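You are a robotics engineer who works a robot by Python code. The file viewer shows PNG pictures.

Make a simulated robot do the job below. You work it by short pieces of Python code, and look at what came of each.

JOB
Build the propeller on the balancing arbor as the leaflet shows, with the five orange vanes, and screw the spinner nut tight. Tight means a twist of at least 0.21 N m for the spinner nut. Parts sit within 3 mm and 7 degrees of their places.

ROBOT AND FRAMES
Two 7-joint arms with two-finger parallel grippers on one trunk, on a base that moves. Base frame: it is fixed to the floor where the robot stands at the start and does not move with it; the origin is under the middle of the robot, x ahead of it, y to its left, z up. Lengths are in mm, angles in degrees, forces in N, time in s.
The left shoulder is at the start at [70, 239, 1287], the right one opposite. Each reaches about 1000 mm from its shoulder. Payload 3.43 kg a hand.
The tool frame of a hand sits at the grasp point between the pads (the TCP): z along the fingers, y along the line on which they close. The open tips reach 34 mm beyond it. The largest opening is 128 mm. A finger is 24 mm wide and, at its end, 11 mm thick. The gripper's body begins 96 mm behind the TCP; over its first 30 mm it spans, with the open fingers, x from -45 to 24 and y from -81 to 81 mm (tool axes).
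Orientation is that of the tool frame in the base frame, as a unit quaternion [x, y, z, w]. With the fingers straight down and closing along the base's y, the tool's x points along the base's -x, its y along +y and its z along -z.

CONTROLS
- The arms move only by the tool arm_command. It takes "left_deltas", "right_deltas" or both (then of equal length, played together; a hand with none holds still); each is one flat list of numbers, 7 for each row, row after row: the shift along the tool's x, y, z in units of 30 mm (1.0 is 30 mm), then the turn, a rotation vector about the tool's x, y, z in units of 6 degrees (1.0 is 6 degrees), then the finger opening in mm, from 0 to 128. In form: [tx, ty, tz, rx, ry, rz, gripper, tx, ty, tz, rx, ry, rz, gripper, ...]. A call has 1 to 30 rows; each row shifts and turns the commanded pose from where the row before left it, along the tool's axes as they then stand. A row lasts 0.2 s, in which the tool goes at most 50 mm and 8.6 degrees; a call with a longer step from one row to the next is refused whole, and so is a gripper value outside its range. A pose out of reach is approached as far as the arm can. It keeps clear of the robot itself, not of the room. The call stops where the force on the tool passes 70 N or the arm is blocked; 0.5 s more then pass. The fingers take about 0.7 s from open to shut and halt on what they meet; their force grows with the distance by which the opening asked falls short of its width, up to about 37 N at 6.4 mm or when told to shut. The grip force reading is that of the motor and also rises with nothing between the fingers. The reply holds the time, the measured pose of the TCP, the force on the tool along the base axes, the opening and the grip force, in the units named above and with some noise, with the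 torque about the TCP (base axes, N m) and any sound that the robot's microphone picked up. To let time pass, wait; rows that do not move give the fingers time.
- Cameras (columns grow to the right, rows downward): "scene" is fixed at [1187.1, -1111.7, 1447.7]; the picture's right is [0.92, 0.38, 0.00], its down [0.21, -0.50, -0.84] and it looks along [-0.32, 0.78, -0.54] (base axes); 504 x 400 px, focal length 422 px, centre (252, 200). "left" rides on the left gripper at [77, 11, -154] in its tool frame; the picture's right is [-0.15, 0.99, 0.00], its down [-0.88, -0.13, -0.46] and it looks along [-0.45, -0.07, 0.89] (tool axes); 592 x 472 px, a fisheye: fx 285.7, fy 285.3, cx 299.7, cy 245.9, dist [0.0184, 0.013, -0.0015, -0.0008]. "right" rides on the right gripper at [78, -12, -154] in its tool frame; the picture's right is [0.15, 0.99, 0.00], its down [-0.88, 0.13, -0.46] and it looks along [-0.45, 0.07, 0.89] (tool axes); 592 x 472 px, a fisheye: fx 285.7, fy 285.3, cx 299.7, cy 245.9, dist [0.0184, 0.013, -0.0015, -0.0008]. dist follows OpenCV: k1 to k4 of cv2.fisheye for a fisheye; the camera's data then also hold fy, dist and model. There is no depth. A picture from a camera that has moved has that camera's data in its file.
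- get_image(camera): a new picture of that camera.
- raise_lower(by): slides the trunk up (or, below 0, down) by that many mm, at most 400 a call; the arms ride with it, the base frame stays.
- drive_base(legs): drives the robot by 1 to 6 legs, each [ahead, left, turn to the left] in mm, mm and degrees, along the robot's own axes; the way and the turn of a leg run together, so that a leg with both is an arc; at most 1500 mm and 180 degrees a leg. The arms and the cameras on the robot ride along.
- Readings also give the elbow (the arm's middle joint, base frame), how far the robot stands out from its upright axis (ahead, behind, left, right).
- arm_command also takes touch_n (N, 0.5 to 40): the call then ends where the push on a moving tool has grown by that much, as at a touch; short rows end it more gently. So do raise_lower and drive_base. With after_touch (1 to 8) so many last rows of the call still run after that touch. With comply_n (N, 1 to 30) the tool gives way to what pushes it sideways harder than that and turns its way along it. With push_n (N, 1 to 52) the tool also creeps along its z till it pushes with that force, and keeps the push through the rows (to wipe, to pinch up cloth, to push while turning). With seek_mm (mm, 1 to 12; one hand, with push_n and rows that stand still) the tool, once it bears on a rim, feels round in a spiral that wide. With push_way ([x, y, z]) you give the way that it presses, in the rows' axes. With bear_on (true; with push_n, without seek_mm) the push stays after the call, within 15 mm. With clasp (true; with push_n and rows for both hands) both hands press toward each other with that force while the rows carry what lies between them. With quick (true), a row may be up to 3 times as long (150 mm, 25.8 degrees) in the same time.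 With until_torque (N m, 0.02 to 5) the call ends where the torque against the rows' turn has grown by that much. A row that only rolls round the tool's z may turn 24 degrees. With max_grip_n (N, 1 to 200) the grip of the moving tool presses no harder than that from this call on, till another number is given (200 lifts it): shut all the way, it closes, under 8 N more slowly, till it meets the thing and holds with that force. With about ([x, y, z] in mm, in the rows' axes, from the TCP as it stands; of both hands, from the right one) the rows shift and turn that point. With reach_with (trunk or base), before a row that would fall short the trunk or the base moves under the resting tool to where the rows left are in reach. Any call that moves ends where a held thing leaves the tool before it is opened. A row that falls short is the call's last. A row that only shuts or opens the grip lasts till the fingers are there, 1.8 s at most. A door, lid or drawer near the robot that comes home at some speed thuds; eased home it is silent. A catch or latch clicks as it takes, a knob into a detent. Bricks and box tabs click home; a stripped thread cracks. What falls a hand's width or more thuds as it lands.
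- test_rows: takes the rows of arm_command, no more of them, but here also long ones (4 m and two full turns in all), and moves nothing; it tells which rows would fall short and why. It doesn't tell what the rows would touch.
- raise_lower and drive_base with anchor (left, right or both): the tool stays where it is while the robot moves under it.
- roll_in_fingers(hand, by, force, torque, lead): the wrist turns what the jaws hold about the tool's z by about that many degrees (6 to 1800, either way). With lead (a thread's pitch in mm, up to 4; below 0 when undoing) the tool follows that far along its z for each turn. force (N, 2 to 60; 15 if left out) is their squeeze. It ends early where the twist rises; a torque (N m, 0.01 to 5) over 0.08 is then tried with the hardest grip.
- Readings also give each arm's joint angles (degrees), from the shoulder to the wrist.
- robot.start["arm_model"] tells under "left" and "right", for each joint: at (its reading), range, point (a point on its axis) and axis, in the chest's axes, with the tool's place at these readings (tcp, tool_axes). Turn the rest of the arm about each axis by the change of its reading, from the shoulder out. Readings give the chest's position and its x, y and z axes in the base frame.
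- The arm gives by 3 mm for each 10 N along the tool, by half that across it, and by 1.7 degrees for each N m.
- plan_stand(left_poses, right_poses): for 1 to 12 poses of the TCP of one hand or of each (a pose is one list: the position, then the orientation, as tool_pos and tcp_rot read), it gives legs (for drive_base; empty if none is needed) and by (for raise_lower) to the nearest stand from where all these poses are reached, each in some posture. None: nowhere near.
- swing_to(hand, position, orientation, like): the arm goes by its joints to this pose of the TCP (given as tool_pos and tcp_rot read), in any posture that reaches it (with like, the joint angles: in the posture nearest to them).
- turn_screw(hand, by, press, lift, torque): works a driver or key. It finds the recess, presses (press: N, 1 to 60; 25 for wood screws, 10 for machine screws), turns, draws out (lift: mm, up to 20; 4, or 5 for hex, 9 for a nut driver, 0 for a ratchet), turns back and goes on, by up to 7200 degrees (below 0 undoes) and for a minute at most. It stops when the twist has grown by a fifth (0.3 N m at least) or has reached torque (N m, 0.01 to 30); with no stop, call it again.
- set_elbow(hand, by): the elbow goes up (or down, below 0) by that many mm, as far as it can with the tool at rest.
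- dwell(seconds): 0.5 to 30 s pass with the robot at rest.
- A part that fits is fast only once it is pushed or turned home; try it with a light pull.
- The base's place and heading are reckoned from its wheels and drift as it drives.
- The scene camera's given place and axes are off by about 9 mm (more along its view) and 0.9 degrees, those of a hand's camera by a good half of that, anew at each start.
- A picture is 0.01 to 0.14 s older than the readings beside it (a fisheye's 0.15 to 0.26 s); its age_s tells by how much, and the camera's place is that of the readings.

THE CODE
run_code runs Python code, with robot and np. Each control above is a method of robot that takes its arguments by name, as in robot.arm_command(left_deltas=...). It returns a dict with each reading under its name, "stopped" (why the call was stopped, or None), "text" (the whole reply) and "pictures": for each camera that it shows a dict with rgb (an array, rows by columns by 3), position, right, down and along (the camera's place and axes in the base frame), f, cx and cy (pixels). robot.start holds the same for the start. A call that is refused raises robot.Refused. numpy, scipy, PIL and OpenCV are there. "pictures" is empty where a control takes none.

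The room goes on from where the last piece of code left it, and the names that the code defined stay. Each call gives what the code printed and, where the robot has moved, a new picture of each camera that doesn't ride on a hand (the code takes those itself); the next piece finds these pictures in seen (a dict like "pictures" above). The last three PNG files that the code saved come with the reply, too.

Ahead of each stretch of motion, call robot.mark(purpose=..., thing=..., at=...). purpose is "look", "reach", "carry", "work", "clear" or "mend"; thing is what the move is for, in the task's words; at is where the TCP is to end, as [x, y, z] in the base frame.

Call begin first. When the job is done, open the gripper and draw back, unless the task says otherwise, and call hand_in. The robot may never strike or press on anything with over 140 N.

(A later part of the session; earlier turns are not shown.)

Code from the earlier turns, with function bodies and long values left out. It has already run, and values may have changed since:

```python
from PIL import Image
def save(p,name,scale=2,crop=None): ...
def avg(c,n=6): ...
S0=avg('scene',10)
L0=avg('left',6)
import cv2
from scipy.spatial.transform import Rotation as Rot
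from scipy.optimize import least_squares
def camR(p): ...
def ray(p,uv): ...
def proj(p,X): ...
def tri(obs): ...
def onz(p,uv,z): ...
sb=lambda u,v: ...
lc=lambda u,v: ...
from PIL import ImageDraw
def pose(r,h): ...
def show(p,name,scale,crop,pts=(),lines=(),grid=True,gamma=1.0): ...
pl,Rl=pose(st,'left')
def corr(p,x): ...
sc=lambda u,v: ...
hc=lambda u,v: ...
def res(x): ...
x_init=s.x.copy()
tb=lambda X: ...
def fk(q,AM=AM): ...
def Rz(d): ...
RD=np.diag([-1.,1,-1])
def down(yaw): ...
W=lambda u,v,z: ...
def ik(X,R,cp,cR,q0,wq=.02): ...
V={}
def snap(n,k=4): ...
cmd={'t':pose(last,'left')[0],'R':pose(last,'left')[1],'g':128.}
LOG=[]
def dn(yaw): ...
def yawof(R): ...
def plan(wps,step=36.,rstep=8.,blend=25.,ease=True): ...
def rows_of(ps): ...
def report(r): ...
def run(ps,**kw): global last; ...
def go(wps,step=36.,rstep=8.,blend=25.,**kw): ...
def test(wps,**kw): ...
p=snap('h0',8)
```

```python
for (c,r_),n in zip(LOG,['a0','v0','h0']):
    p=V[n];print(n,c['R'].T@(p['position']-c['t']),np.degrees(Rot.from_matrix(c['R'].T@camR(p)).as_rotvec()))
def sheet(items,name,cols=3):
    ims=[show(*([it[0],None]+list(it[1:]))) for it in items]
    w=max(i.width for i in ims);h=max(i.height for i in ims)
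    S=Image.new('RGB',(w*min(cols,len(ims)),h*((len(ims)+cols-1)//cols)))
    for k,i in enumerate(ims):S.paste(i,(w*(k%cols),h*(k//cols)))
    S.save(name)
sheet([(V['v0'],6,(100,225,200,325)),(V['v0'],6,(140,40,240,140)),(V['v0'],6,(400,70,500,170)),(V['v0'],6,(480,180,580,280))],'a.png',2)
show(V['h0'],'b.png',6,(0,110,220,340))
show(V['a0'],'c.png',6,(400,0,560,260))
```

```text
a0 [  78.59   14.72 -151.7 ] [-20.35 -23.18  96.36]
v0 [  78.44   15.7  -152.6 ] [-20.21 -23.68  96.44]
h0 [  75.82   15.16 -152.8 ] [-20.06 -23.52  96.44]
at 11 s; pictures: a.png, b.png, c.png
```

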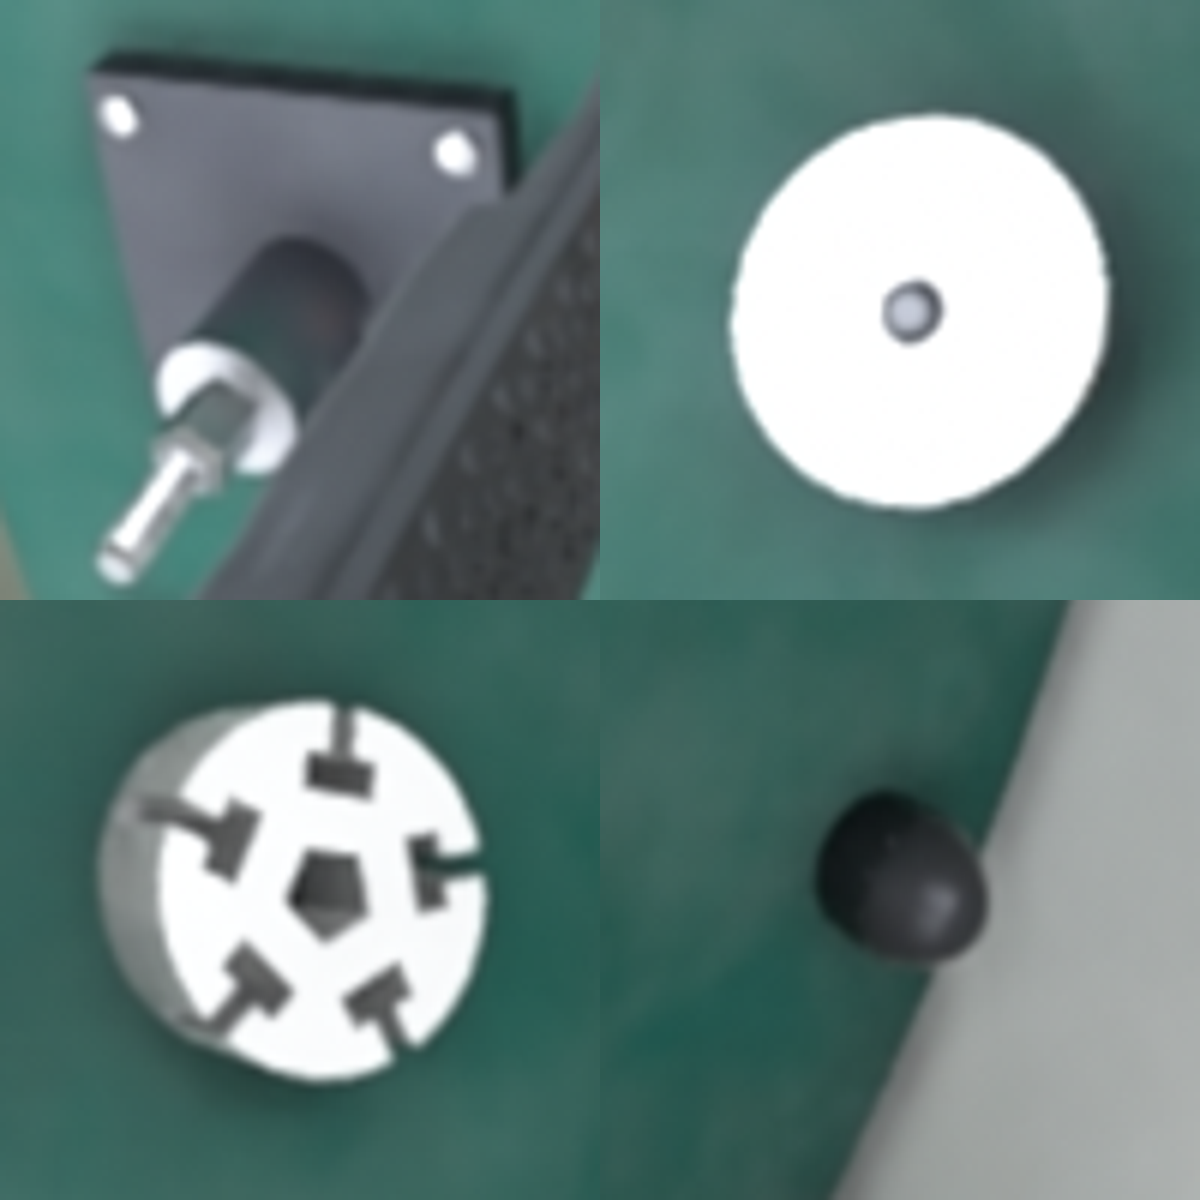

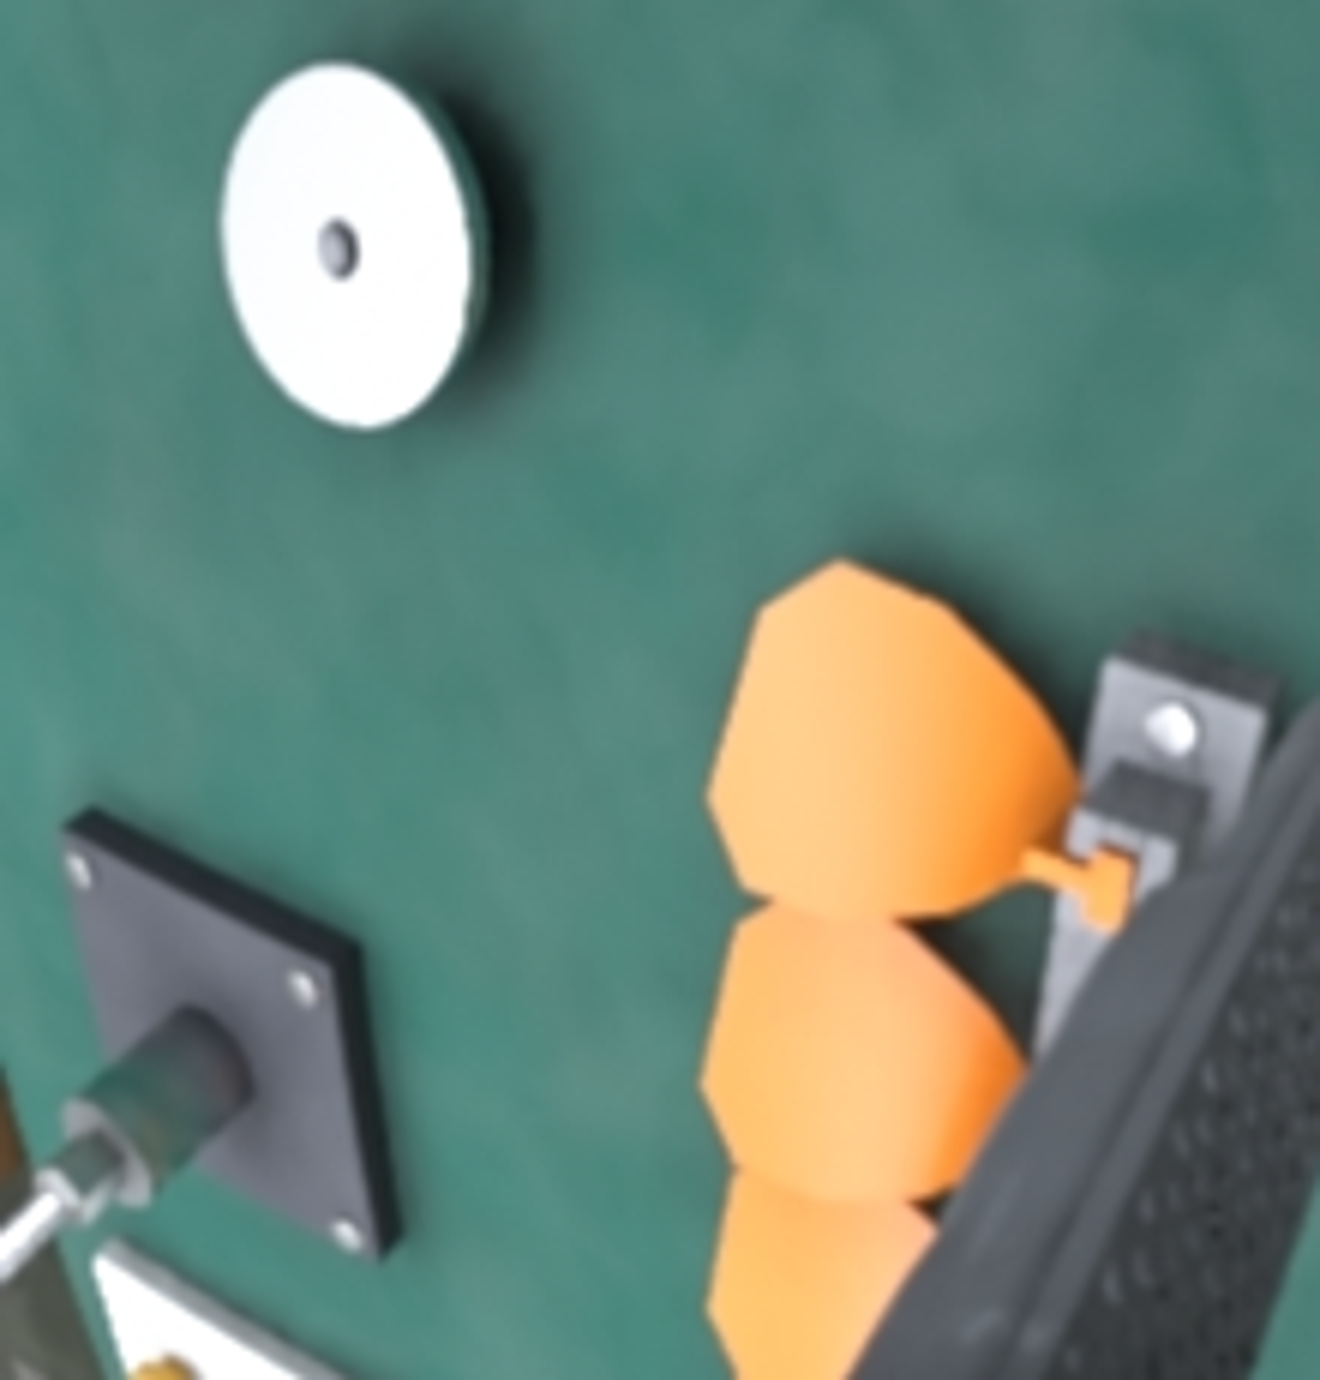

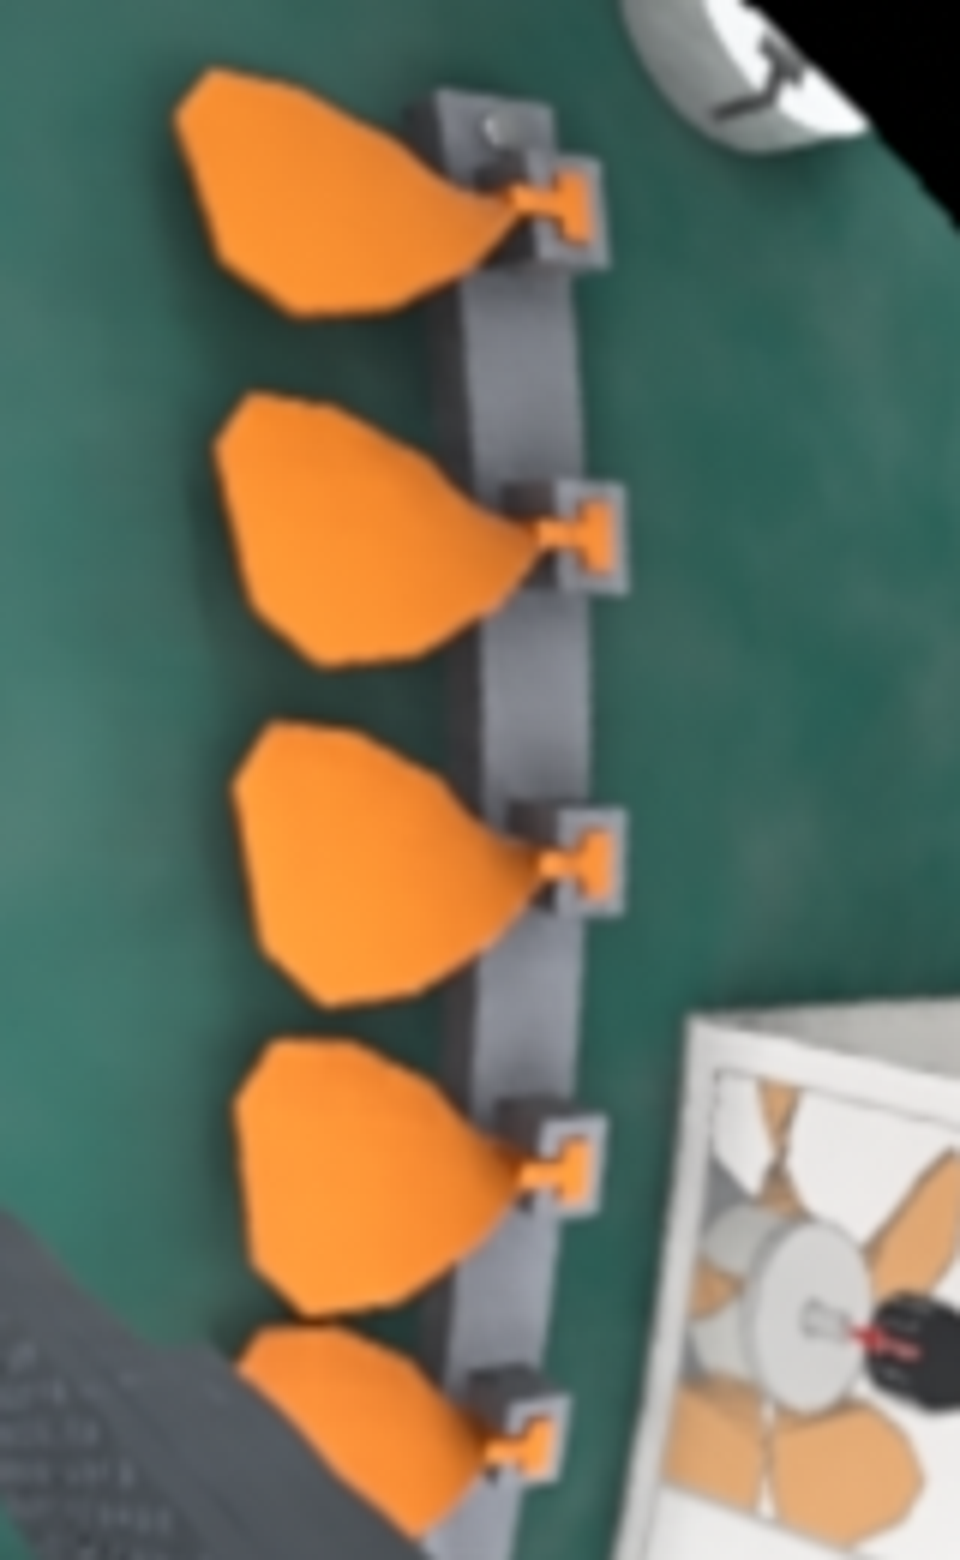

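```python
OBS={}
def add(view,x0,y0,sc_,d):
    for n,(u,v) in d.items(): OBS.setdefault(n,{})[view]=np.array([x0+u/sc_,y0+v/sc_])
add('S',155,165,7,dict(hub=(643,151),wash=(146,379),tip=(275,549),b1=(130,742),b2=(334,646),b3=(461,768),b4=(254,875),r1=(574,254),r2=(671,322),r3=(774,398),r4=(888,478),r5=(1011,566)))
add('L0',40,160,5,dict(hub=(933,381),wash=(286,161),tip=(52,683),b1=(97,462),b2=(235,524),b3=(243,666),rb=(691,398),v1_l3=(540,316),v1_u4=(474,424)))
add('d0',450,50,8,dict(b1=(138,133),b2=(449,154),b3=(462,528),b4=(160,527),tip=(600,340),col=(428,336),r2=(1094,277),r3=(1088,541),r4=(1067,803),v2_l3=(862,130),v3_l3=(867,405),v4_l3=(858,676),v2_l4=(843,176),v3_l4=(846,456),v4_l4=(836,727)))
add('a0',250,130,10,dict(b1=(136,257),b2=(854,153),b3=(925,823),b4=(262,914),tip=(574,808),col=(560,641)))
add('a0',400,0,6,dict(rb=(497,128),r1=(574,207),r2=(599,536),r3=(599,865),r4=(577,1172),r5=(538,1446),
 v1_l3=(213,68),v1_l4=(174,118),v1_u4=(219,260),v1_u3=(297,318),v1_u2=(393,311),v1_u1=(474,268),v1_l2=(298,88),v1_l1=(392,139),
 v2_l3=(252,392),v2_l4=(214,447),v2_u4=(252,605),v2_u3=(322,668),v2_u2=(419,657),v2_u1=(498,609),v2_l2=(335,405),v2_l1=(427,458),
 v3_l3=(273,721),v3_l4=(232,787),v3_u4=(262,947),v3_u3=(327,1008),v3_u2=(419,992),v3_u1=(493,944),v3_l2=(355,731),v3_l1=(441,777),
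 v4_l3=(273,1039),v4_l4=(234,1105),v4_u4=(253,1257),v4_u3=(310,1317),v4_u2=(400,1302),v4_l2=(352,1042),v4_l1=(431,1083)))
add('v0',100,225,6,dict(b1=(119,116),b2=(455,153),tip=(117,567),col=(228,407)))
add('v0',140,40,6,dict(wash=(312.5,311)))
add('v0',400,70,6,dict(hub=(328,293)))
add('v0',230,100,6,dict(rb=(829,256),r1=(841,397),r2=(769,778),r3=(695,1101),r4=(632,1359),
 v1_l3=(445,157),v1_l4=(366,221),v1_u4=(340,417),v1_u3=(404,507),v1_u2=(532,514),v1_u1=(665,466),v1_l2=(565,185),v1_l1=(679,262),v1_n=(750,380),
 v2_l3=(402,540),v2_l4=(326,608),v2_u4=(305,794),v2_u3=(361,876),v2_u2=(483,886),v2_u1=(605,844),v2_l2=(517,563),v2_l1=(622,634),v2_n=(681,768),
 v3_l3=(362,884),v3_l4=(294,942),v3_u4=(278,1107),v3_l2=(470,895),v3_l1=(567,960),v4_l4=(273,1216),v4_u4=(258,1358),
 rk1=(754,196),rk2=(920,228),k1a=(793,318),k1b=(905,335),k1c=(880,469),k1d=(775,451)))
add('h0',0,110,6,dict(wash=(339,249),b1=(79,868),b2=(304,987),b3=(348,1234),rb=(1172,729),r1=(1108,891),v1_n=(1024,861),
 v1_l3=(840,557),v1_l4=(761,607),v1_u4=(706,797),v1_u3=(742,886),v1_l2=(944,604),v2_l4=(735,922),v2_u4=(700,1084),v3_u4=(706,1311),rk1=(1107,657),rk2=(1268,709),k1a=(1073,811),k1b=(1177,843)))
add('h0',240,150,10,dict(hub=(507,749)))
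add('a0',400,0,6,dict(rk1=(436,89),rk2=(552,104),k1a=(527,150),k1b=(598,160),k1c=(609,267),k1d=(540,259),v1_n=(513,196),v2_n=(537,533)))
FT=[([12,64.05,34],hc(950,90)),([-12,64.05,34],hc(953,208)),([12,-64.05,34],hc(224,196)),([-12,-64.05,34],hc(256,305))]
L0['t'],L0['R']=pl,Rl;V['L0']=L0
Rn=Rot.from_matrix([V[n]['R'].T@camR(V[n]) for n in V]).mean().as_matrix(); tn=np.array([77.,11.5,-152.5])
def toolrep(p):
    R=Rot.from_matrix(camR(p)).as_matrix()@Rn.T; t=p['position']-R@tn
    return (t+p['t'])/2,Rot.from_matrix([R,p['R']]).mean().as_matrix()
def mkcam(p,t,R,he):
    q=dict(p);Rc=R@Rn@Rot.from_rotvec(np.radians(he[3:6])).as_matrix()
    q['position']=t+R@(tn+he[:3]);q['right'],q['down'],q['along']=Rc.T;q['tt']=t;q['RR']=R
    return q
PT={};CAM={};HE=np.zeros(6)
def BA(sft=.6,verbose=True):
    global HE,TC
    views=sorted({v for o in OBS.values() for v in o if v!='S'})
    names=[n for n in OBS if len(OBS[n])>1]
    rep={v:toolrep(V[v]) for v in views}
    def cams(x):
        C={'S':corr(S0,x[6:12])}
        for i,v in enumerate(views):
            d=x[12+6*i:18+6*i];C[v]=mkcam(V[v],rep[v][0]+d[:3],Rot.from_rotvec(np.radians(d[3:])).as_matrix()@rep[v][1],x[:6])
        return C
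    m=12+6*len(views);x0=np.zeros(m);x0[6:12]=x_init[:6];x0[:6]=HE;C=cams(x0)
    X0=np.array([tri([(C[v],uv) for v,uv in OBS[n].items()])[0] for n in names])
    idx={v:[i for i,n in enumerate(names) if v in OBS[n]] for v in C};uvs={v:np.array([OBS[names[i]][v] for i in idx[v]]) for v in C}
    sig=np.r_[[4,4,4,.6,.6,.6],[12,12,16,1,1,1],np.concatenate([[8,8,1.5,.3,.3,.8] if v=='L0' else [.6,.6,.6,.12,.12,.12] for v in views])]
    def f(x):
        C=cams(x);X=x[m:].reshape(-1,3);out=[x[:m]/sig]
        for v in C: out.append(((proj(C[v],X[idx[v]])-uvs[v])/.3).ravel())
        tc=mkcam(L0,np.zeros(3),np.eye(3),x[:6])
        out.append(((proj(tc,[a for a,b in FT])-np.array([b for a,b in FT]))/sft).ravel())
        return np.concatenate(out)
    s=least_squares(f,np.r_[x0,X0.ravel()],loss='soft_l1',f_scale=2)
    HE=s.x[:6].copy();CAM.update(cams(s.x));X=s.x[m:].reshape(-1,3);PT.update(zip(names,X));TC=mkcam(L0,np.zeros(3),np.eye(3),HE)
    sd=np.sqrt(np.diag(np.linalg.inv(s.jac.T@s.jac)))
    if verbose:
        print('HE',HE,'sd',sd[:6],'S',s.x[6:12])
        for i,v in enumerate(views+['S']):
            e=proj(CAM[v],X[idx[v]])-uvs[v];k=np.argmax(np.hypot(*e.T))
            print(v,s.x[12+6*i:18+6*i] if v!='S' else '','rms %.2f'%np.sqrt((e**2).mean()),names[idx[v][k]],e[k])
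        print('FT',(proj(TC,[a for a,b in FT])-np.array([b for a,b in FT])).ravel())
BA(100);BA()
for n in PT: print(n,tb(PT[n]))
```

```text
HE [ -9.99 -90.62  -5.56  -0.47  -4.     8.66] sd [4.11 6.   5.21 0.41 0.38 0.38] S [-198.67   21.9   -60.06   -1.39    9.28    5.67]
L0 [23.86 -2.31 -0.43  0.03 -0.2  -0.45] rms 0.23 rb [ 0.01 -0.52]
a0 [-7.98 -0.43  0.38 -0.13 -0.36 -0.04] rms 0.31 v2_l3 [-0.98  0.56]
d0 [ 1.34 -0.01 -0.26  3.23  4.18 13.3 ] rms 4.58 b2 [ 2.32 13.8 ]
h0 [ 0.12 -0.42 -0.13 -0.26 -0.01 -0.14] rms 0.23 b3 [-0.49  0.17]
v0 [ 0.13  1.37  0.1   0.04 -0.06 -0.14] rms 0.22 v1_u4 [-0.19  0.78]
S  rms 0.28 b4 [ 0.13 -0.79]
FT [110.63 -63.73 112.06 -63.9  136.83 -50.41 137.2  -46.8 ]
HE [ 1.43  3.07  5.87  0.08 -0.41  0.92] sd [1.2  0.84 0.85 0.33 0.24 0.18] S [-12.98  -7.29  -6.65  -1.37   1.96   1.67]
L0 [ 8.86 -8.21  0.47 -0.09 -0.13 -0.6 ] rms 0.23 tip [-0.37 -0.41]
a0 [-4.64  0.58  0.07 -0.03 -0.38 -0.06] rms 0.34 v2_l3 [-1.04  0.6 ]
d0 [51.52 -0.45 -0.14  0.48  0.36 12.18] rms 5.35 b2 [ 1.92 13.45]
h0 [ 0.58 -0.45 -0.33 -0.19 -0.04 -0.2 ] rms 0.25 b3 [-0.58  0.08]
v0 [-0.66  0.39  0.29 -0.01 -0.02 -0.23] rms 0.23 v1_u4 [-0.21  0.81]
S  rms 0.79 b4 [-0.11 -3.71]
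FT [-0.41 -1.94  0.13  0.21 -0.19 -0.13  1.29  1.61]
hub [ 92.59 403.13 819.6 ]
wash [ 95.28 167.31 816.8 ]
tip [291.45 105.88 895.45]
b1 [255.32  68.35 813.15]
b2 [256.89 141.7  812.66]
b3 [329.44 141.31 814.51]
b4 [325.45  69.25 822.24]
r1 [148.34 326.23 830.92]
r2 [207.55 325.07 831.86]
r3 [267.02 323.38 833.75]
r4 [326.38 322.35 834.41]
r5 [385.66 321.35 833.86]
rb [130.33 326.18 811.7 ]
v1_l3 [122.4  267.8  809.51]
v1_u4 [160.8  255.68 825.66]
col [291.5  105.61 851.24]
v2_l3 [182.83 266.9  808.14]
v3_l3 [242.74 265.27 810.96]
v4_l3 [298.87 259.73 820.82]
v2_l4 [193.01 255.58 814.32]
v3_l4 [253.25 254.54 814.6 ]
v4_l4 [311.6  253.51 817.2 ]
v1_l4 [132.83 256.93 813.66]
v1_u3 [171.49 265.97 830.67]
v1_u2 [170.24 284.2  832.17]
v1_u1 [161.44 302.37 831.3 ]
v1_l2 [124.9  285.73 808.06]
v1_l1 [134.11 303.77 809.2 ]
v2_u4 [220.15 254.85 826.48]
v2_u3 [230.87 264.66 831.62]
v2_u2 [229.48 283.39 833.69]
v2_u1 [221.21 301.53 832.24]
v2_l2 [184.51 284.81 808.94]
v2_l1 [193.99 302.64 810.8 ]
v3_u4 [279.48 253.74 827.23]
v3_l2 [244.08 283.68 809.83]
v3_l1 [253.24 301.23 812.83]
v4_u4 [337.57 252.33 828.34]
v1_n [147.77 312.82 831.15]
v2_n [207.69 311.5  831.41]
rk1 [123.14 313.89 810.36]
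rk2 [123.46 339.88 810.46]
k1a [138.4  318.36 829.07]
k1b [138.32 334.66 828.77]
k1c [158.39 334.29 829.14]
k1d [158.02 318.54 828.87]
at 11 s; pictures: none, as the robot has not moved
```

```python
for n in OBS: OBS[n].pop('d0',None)
add('d0',450,50,8,dict(b1=(138,133),b2=(449,154),b3=(462,528),b4=(160,527),tip=(600,340),col=(428,336),r3=(1094,277),r4=(1088,541),r5=(1067,803),v3_l3=(862,130),v4_l3=(867,405),v3_l4=(843,176),v4_l4=(846,456)))
HE=np.zeros(6);BA(100);BA()
for n in PT: print(n,tb(PT[n]))
```

```text
HE [ 5.02  0.47 -0.29  0.21  0.27  0.43] sd [3.15 2.58 3.86 0.29 0.22 0.15] S [  1.78   7.79 -11.56  -0.2    1.04   1.03]
L0 [  6.95 -11.72   0.48  -0.01  -0.06  -0.42] rms 0.20 rb [ 0.02 -0.46]
a0 [-0.42 -0.03  0.12 -0.06  0.02  0.07] rms 0.18 rb [0.56 0.41]
d0 [ 0.11 -0.11 -0.01  0.02 -0.08 -0.02] rms 0.13 b2 [-0.12  0.3 ]
h0 [-0.3  -0.49 -0.01 -0.09  0.03 -0.05] rms 0.20 rk2 [0.03 0.49]
v0 [ 0.6   0.79 -0.17  0.12  0.02 -0.  ] rms 0.20 v1_u4 [-0.22  0.77]
S  rms 0.16 b2 [-0.42 -0.2 ]
FT [-2.12  1.1  -1.99  2.06  3.55  0.18  4.24  1.21]
HE [1.84 0.63 5.54 0.13 0.3  0.46] sd [1.05 0.68 0.8  0.28 0.2  0.09] S [  3.65  12.92 -12.88  -0.27   1.11   0.99]
L0 [  6.47 -11.63   0.66  -0.05  -0.06  -0.42] rms 0.20 rb [ 0.02 -0.46]
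a0 [-0.22  0.25  0.14 -0.03  0.01  0.06] rms 0.18 rb [0.56 0.41]
d0 [ 0.02 -0.23  0.    0.03 -0.09 -0.02] rms 0.13 b2 [-0.15  0.28]
h0 [-0.4  -0.73 -0.06 -0.12  0.03 -0.05] rms 0.20 rk2 [0.03 0.49]
v0 [ 0.58  0.82 -0.17  0.12  0.03 -0.01] rms 0.20 v1_u4 [-0.22  0.77]
S  rms 0.16 b2 [-0.42 -0.19]
FT [-0.29 -0.94 -0.19  1.05 -0.21 -0.87  0.9   1.03]
hub [ 90.76 402.4  822.09]
wash [ 97.51 167.41 816.2 ]
tip [296.84 107.4  891.32]
b1 [259.73  70.27 810.12]
b2 [259.79 144.11 810.55]
b3 [333.91 144.06 810.5 ]
b4 [333.73  69.96 810.12]
r1 [147.71 326.87 831.84]
r2 [207.24 326.96 832.32]
r3 [267.22 326.5  832.63]
r4 [326.88 326.37 832.74]
r5 [386.95 326.66 831.91]
rb [129.65 326.62 812.84]
v1_l3 [122.66 268.33 810.14]
v1_u4 [161.34 256.7  825.65]
col [296.69 107.31 846.55]
v2_l3 [182.55 268.11 810.63]
v3_l3 [242.23 267.35 812.16]
v4_l3 [301.96 266.94 811.67]
v2_l4 [193.12 257.26 814.9 ]
v3_l4 [253.45 256.92 814.77]
v4_l4 [313.43 257.13 814.42]
v1_l4 [133.33 257.57 813.88]
v1_u3 [171.85 267.12 830.73]
v1_u2 [170.3  285.27 832.54]
v1_u1 [161.2  303.26 831.96]
v1_l2 [124.87 286.23 808.78]
v1_l1 [133.75 304.34 810.03]
v2_u4 [220.81 256.79 825.95]
v2_u3 [231.5  266.83 831.01]
v2_u2 [229.8  285.54 833.31]
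v2_u1 [221.19 303.56 832.13]
v2_l2 [184.52 286.33 808.95]
v2_l1 [193.76 304.32 810.88]
v3_u4 [280.49 256.6  826.19]
v3_l2 [244.42 286.29 809.09]
v3_l1 [253.37 304.01 812.2 ]
v4_u4 [339.33 256.33 826.46]
v1_n [147.35 313.49 831.95]
v2_n [207.44 313.28 831.54]
rk1 [122.66 314.27 811.41]
rk2 [122.56 340.16 811.8 ]
k1a [137.89 318.87 830.02]
k1b [137.55 335.1  829.9 ]
k1c [157.64 335.11 830.08]
k1d [157.52 319.37 829.69]
at 11 s; pictures: none, as the robot has not moved
```

```python
from scipy.ndimage import map_coordinates,gaussian_filter1d
RT=Rz(-30.7)
def seg(a,b,sp=1.,m=1.):
    a=np.array(a,float);b=np.array(b,float);L=np.linalg.norm(b-a);d=(b-a)/L
    n=max(1,int(round((L-2*m)/sp))+1)
    return a,b,n,m
def segpts(a,b,n,m=1.):
    a=np.array(a,float);b=np.array(b,float);L=np.linalg.norm(b-a);d=(b-a)/L
    ts=np.linspace(m,L-m,n) if n>1 else np.array([L/2])
    return a+ts[:,None]*d,np.tile(d,(n,1))
def hubmodel(g):
    Rr_,ri,ro,hw,nw,ap=g;P=[];T=[]
    # material on the left when seen from above
    segs=[((Rr_,-nw,0),(ro,-nw,0),5),((ro,-nw,0),(ro,-hw,0),3),((ro,-hw,0),(ri,-hw,0),4),((ri,-hw,0),(ri,hw,0),10),((ri,hw,0),(ro,hw,0),4),((ro,hw,0),(ro,nw,0),3),((ro,nw,0),(Rr_,nw,0),5),((ap,ap*.7265,0),(ap,-ap*.7265,0),6)]
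    p0=[];t0=[]
    for a,b,n in segs:
        p,t=segpts(a,b,n,1.3);p0.append(p);t0.append(t)
    an=np.radians(np.linspace(9,63,16));p0.append(np.c_[Rr_*np.cos(an),Rr_*np.sin(an),0*an]);t0.append(np.c_[-np.sin(an),np.cos(an),0*an])
    p0=np.vstack(p0);t0=np.vstack(t0)
    return np.vstack([p0@Rz(72*k).T for k in range(5)]),np.vstack([t0@Rz(72*k).T for k in range(5)])
def edges(cam,ch,P,T,rad=3.,thr=15):
    uv=proj(cam,P);d=proj(cam,P+.2*T)-uv;d/=np.linalg.norm(d,axis=1)[:,None]
    n=np.c_[-d[:,1],d[:,0]]   # outward (to the right of travel seen from above)
    ss=np.arange(-rad-1,rad+1.01,.1)
    q=uv[:,None,:]+ss[None,:,None]*n[:,None,:]
    I=map_coordinates(ch,[q[...,1]-.5,q[...,0]-.5],order=3,mode='nearest')
    g=-gaussian_filter1d(I,5,axis=1,order=1)*10
    gg=g.copy();gg[:,:10]=0;gg[:,-10:]=0
    k=np.argmax(gg*np.exp(-ss**2/(2*(1.5*rad)**2)),axis=1);k0=k.copy()
    ar=np.arange(len(k))
    for it in range(8):
        k=np.clip(k+(g[ar,k+1]>g[ar,k]).astype(int)-(g[ar,k-1]>g[ar,k]).astype(int),9,len(ss)-10)
    ok=(g[ar,k]>thr)&(k>10)&(k<len(ss)-11)
    return uv+ss[k][:,None]*n,n,ok
def efit(cams,chs,model,x0,sig=None,rads=(4,2.5,1.5,1.5),thr=15,masks=None):
    """model(x,i)->P,T,bias"""
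    x=np.array(x0,float);x0=x.copy()
    for rad in rads:
        E=[]
        for i,(c,ch) in enumerate(zip(cams,chs)):
            P,T,b=model(x,i);e,n,ok=edges(c,ch,P,T,rad,thr)
            if masks is not None and masks[i] is not None: ok&=masks[i](e,n)
            E.append((e,n,ok))
        def f(x):
            out=[]
            for i,c in enumerate(cams):
                P,T,b=model(x,i);e,n,ok=E[i];out.append((((proj(c,P)-e)*n).sum(1)+b)[ok]/.2)
            if sig is not None: out.append((x-x0)/np.array(sig))
            return np.concatenate(out)
        s=least_squares(f,x,loss='cauchy',f_scale=1.5 if rad<2 else 4);x=s.x
    nn=sum(e[2].sum() for e in E)
    sd=np.sqrt(np.diag(np.linalg.pinv(s.jac.T@s.jac)))
    return x,dict(n=int(nn),rms=float(np.median(np.abs(s.fun[:nn]))*1.48*.2),sd=sd,E=E)
white=lambda p:p['rgb'].astype(float).min(2)
def hm(x,i):
    P,T=hubmodel(x[4:10]);R=RT@Rz(x[3]);return W(*x[:3])+P@R.T,T@R.T,0
c=CAM['h0'];sl=tb(onz(c,(240+86.5,150+73.6),822))-tb(PT['hub']);a0=np.degrees(np.arctan2(sl[1],sl[0]));print(a0,np.hypot(*sl[:2]))
for vs in (['h0'],['v0'],['h0','v0']):
    x,inf=efit([CAM[v] for v in vs],[white(V[v]) for v in vs],hm,[*tb(PT['hub']),a0,29,15.5,21.5,6,2,6],sig=[9,9,.05 if len(vs)==1 else 9]+[9]*7)
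    print(x,inf['n'],inf['rms'])
HUB0=x.copy()
def rect(cam,c,half,res=10,R=None):
    R=RT if R is None else R
    g=(np.arange(int(2*half*res))+.5)/res-half;U,Vv=np.meshgrid(g,-g)
    X=c+U.ravel()[:,None]*R[:,0]+Vv.ravel()[:,None]*R[:,1];uv=(proj(cam,X)-.5).astype(np.float32).reshape(len(g),len(g),2)
    return Image.fromarray(cv2.remap(cam['rgb'],uv[...,0],uv[...,1],cv2.INTER_CUBIC))
im=rect(CAM['a0'],PT['col'],18,25);d=ImageDraw.Draw(im)
d.line([(450+25*7.4*np.cos(np.radians(36+72*k)),450-25*7.4*np.sin(np.radians(36+72*k))) for k in range(6)],fill=(255,0,0));im.save('a.png')
pent=lambda z:np.array([W(296.8+7.4*np.cos(np.radians(36+72*k)),107.3+7.4*np.sin(np.radians(36+72*k)),z) for k in range(6)])
sheet([(CAM[v],14,tuple(np.r_[proj(CAM[v],W(296.8,107.3,866))[0]-22,proj(CAM[v],W(296.8,107.3,866))[0]+22]),(),[proj(CAM[v],pent(846.5)),(proj(CAM[v],pent(864)),1)]) for v in ['v0','h0','S','d0']],'b.png',2)
```

```text
113.45451960824786 28.747316426082378
[ 91.   402.24 822.09 114.01  29.28  15.58  21.38   6.     2.01   6.42] 280 0.14525746348351296
[ 90.77 402.64 822.09 114.1   29.44  15.59  21.4    5.99   1.99   6.44] 280 0.14608317560804385
[ 90.77 402.21 822.73 114.05  29.25  15.54  21.34   5.99   2.     6.42] 560 0.14689783085560632
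at 11 s; pictures: a.png, b.png
```

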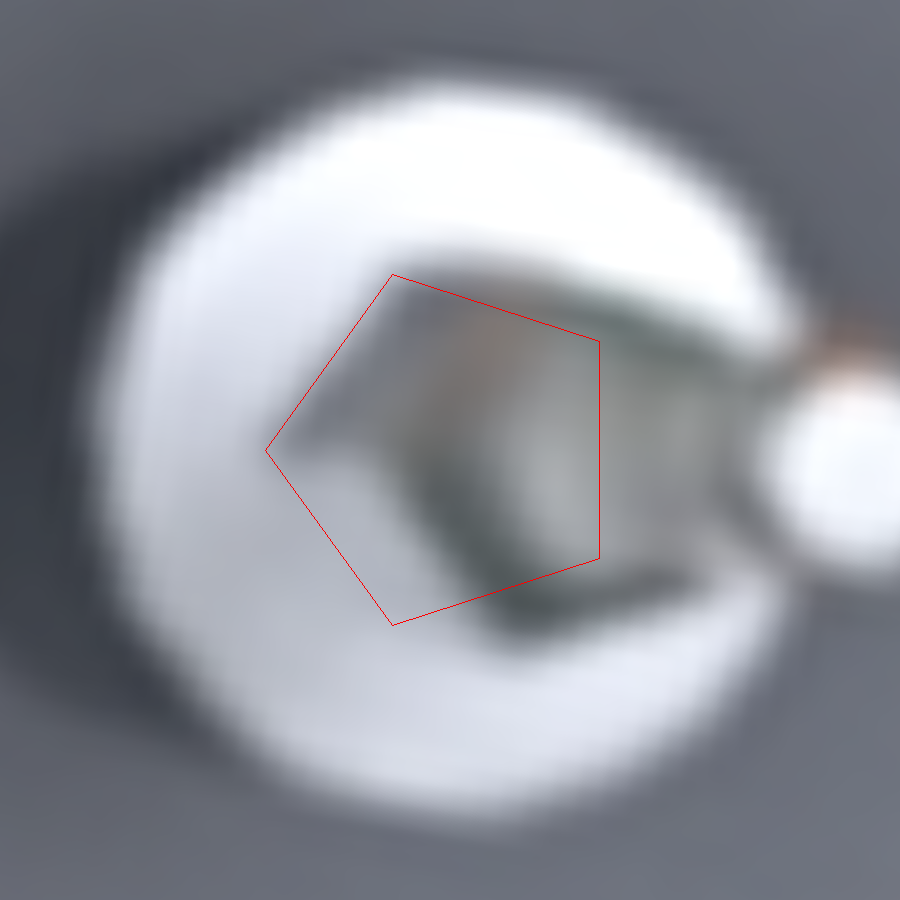

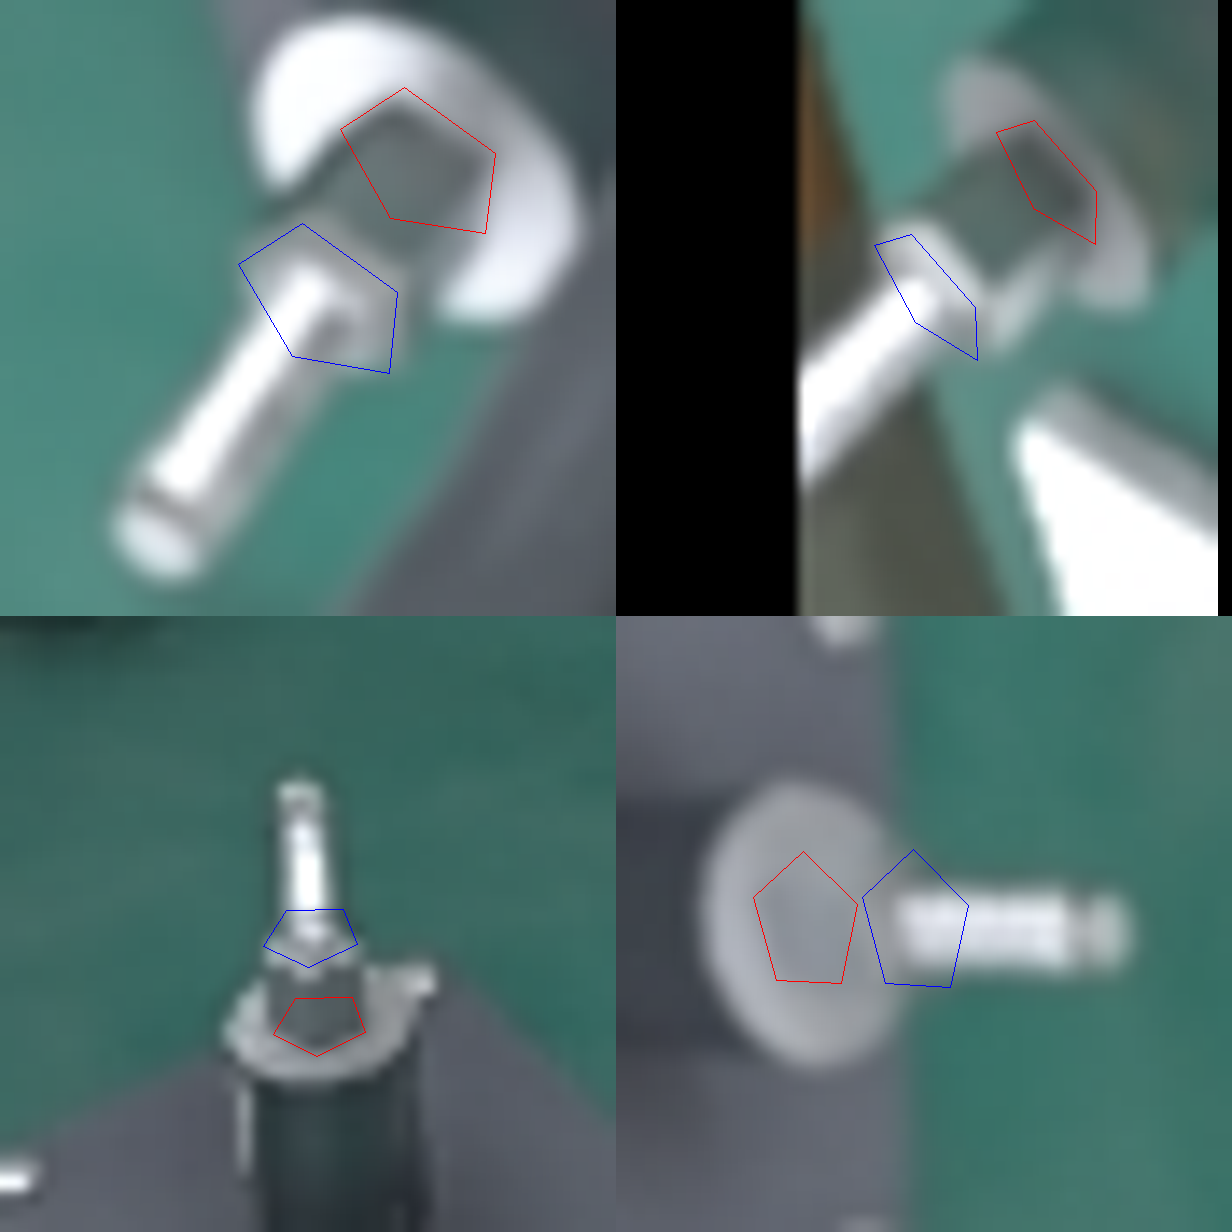

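```python
for (c,r_),n in zip(LOG,['a0','v0','h0']):
    print(n,RT.T@(CAM[n]['tt']-c['t']),RT.T@np.degrees(Rot.from_matrix(CAM[n]['RR']@c['R'].T).as_rotvec()))
HG=HUB0[4:].copy()
cmd['t'],cmd['R']=CAM['h0']['tt'].copy(),CAM['h0']['RR'].copy()
tgt=W(90.9,402.2,838)
robot.mark(purpose='reach',thing='hub',at=tgt.tolist())
ps=plan([(W(90.9,402.2,866),dn(24),84),(tgt,dn(24),76)],step=20,blend=8)
r=run(ps+[(tgt,dn(24),76)])
p=snap('h1',6)
def camof(n):
    p=V[n];t,R=toolrep(p);return mkcam(p,t,R,HE)
def hub6(x,i):
    P,T=hubmodel(HG);R=RD@Rot.from_rotvec(np.radians([x[4],x[5],0])).as_matrix()@Rz(x[3]);return x[:3]+P@R.T,T@R.T,x[6]
x,inf=efit([TC],[white(p)],hub6,[0,0,15.5,90,0,0,0]);print(x,inf['n'],inf['rms'],inf['sd'])
show(p,'a.png',6,(200,150,400,320),proj(TC,hub6(x,0)[0][::4]))
```

```text
a0 [-1.86  3.58 -0.41] [ 0.16 -0.25  0.06]
v0 [-1.23  3.9   0.3 ] [ 0.03 -0.24 -0.18]
h0 [0.32 2.52 1.23] [-0.27 -0.29 -0.17]
t 12.8 tb [ 91.42 401.32 836.8 ] yaw 24.4 err [-0.   -1.02 -1.2 ] rerr [ 0.34 -0.13  0.39] 
  F [-0.8, 0.4, 0.3] M [-0.04, -0.01, -0.03] open 74.8 gf 0.1 q [37.4, 82.1, -65.9, 106.0, 74.6, -65.2, 50.6] elbow [-197.  506. 1226.] stopped None
   left joints allow a turn about the tool's z of [220.0, -120.0]
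[ 0.16  0.48 15.27 89.82 -0.19 -0.04 -0.16] 280 0.09699153229527352 [0.06 0.02 0.13 0.05 0.14 0.14 0.02]
at 13 s; pictures: scene, a.png
```

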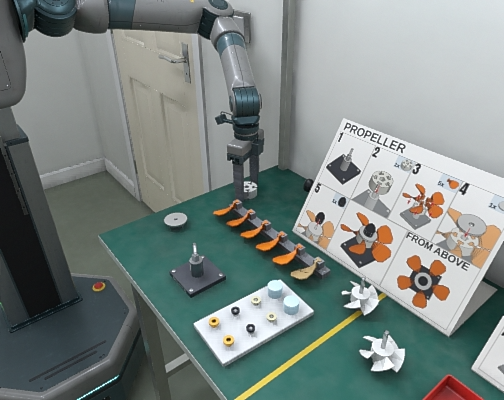

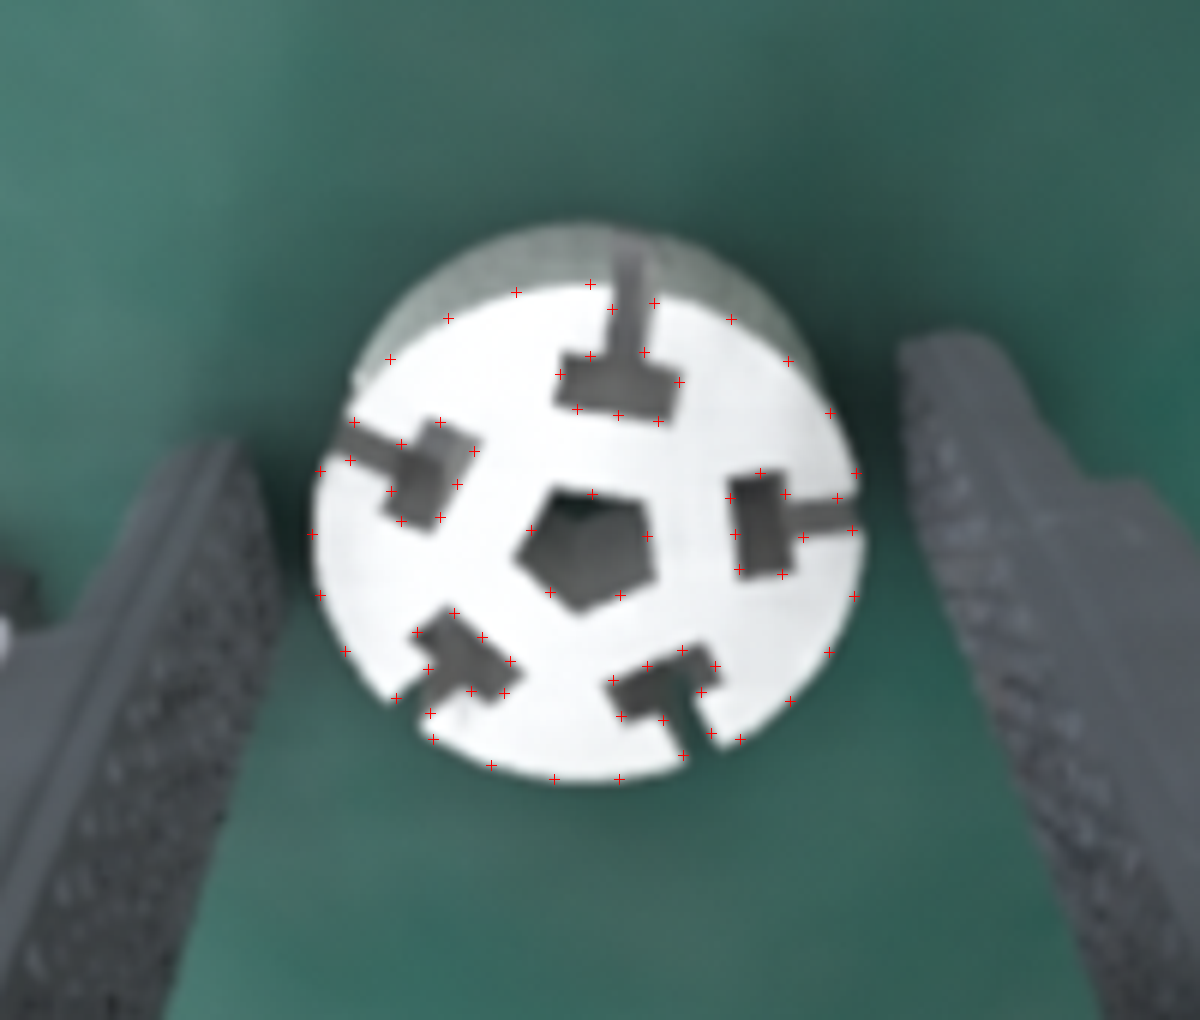

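```python
def grip(g,n=1,**kw): return run([(cmd['t'],cmd['R'],float(g))]*n,**kw)
r=grip(0,max_grip_n=30)
p=snap('h2',4)
x,inf=efit([TC],[white(p)],hub6,[0,0,15.5,90,0,0,0]);print(x,inf['n'],inf['rms'])
if 52<r['left_opening']<61:
    tgt=W(296.8,107.3,938)
    robot.mark(purpose='carry',thing='hub',at=W(296.8,107.3,886).tolist())
    r=go([(W(91,402,900),dn(24)),(W(130,346,950),dn(16)),(W(290,117,955),dn(-18)),(tgt,dn(-18))],blend=18)
    p=snap('h3',6)
    x,inf=efit([TC],[white(p)],hub6,x);print(x,inf['n'],inf['rms'])
    c=camof('h3')
    show(p,'a.png',4,(150,80,450,350),proj(c,[PT[n] for n in ['b1','b2','b3','b4','tip','col']]))
    show(p['S'],'b.png',8,(150,190,250,300))
```

```text
t 13.9 tb [ 91.61 401.78 836.9 ] yaw 24.4 err [ 0.4  -0.72 -1.1 ] rerr [ 0.46 -0.03  0.39] 
  F [-0.3, 0.8, 0.6] M [0.02, -0.02, 0.01] open 57.0 gf 29.7 q [37.5, 82.1, -65.9, 105.9, 74.8, -65.4, 50.4] elbow [-194.  507. 1224.] stopped None
   left_mean force [-0.28, 0.0, 0.08]
   right_mean force [-0.1, 0.0, 0.22]
   left joints allow a turn about the tool's z of [220.0, -120.0]
[ 0.13 -0.1  15.79 89.87 -0.18 -0.32 -0.18] 280 0.1481653931513066
t 17.3 tb [297.22 106.23 936.1 ] yaw -17.6 err [-0.19 -1.13 -1.9 ] rerr [ 0.57 -0.13  0.39] 
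  F [0.2, -1.0, -0.9] M [0.0, -0.01, 0.01] open 56.9 gf 29.0 q [63.3, 40.7, -66.1, 95.2, 70.2, -97.4, 31.7] elbow [  54.  338. 1144.] stopped None
   left joints allow a turn about the tool's z of [200.0, -150.0]
[ 0.09 -0.06 15.91 89.91 -0.17 -0.41 -0.15] 279 0.09860523850072526
at 17 s; pictures: scene, a.png, b.png
```

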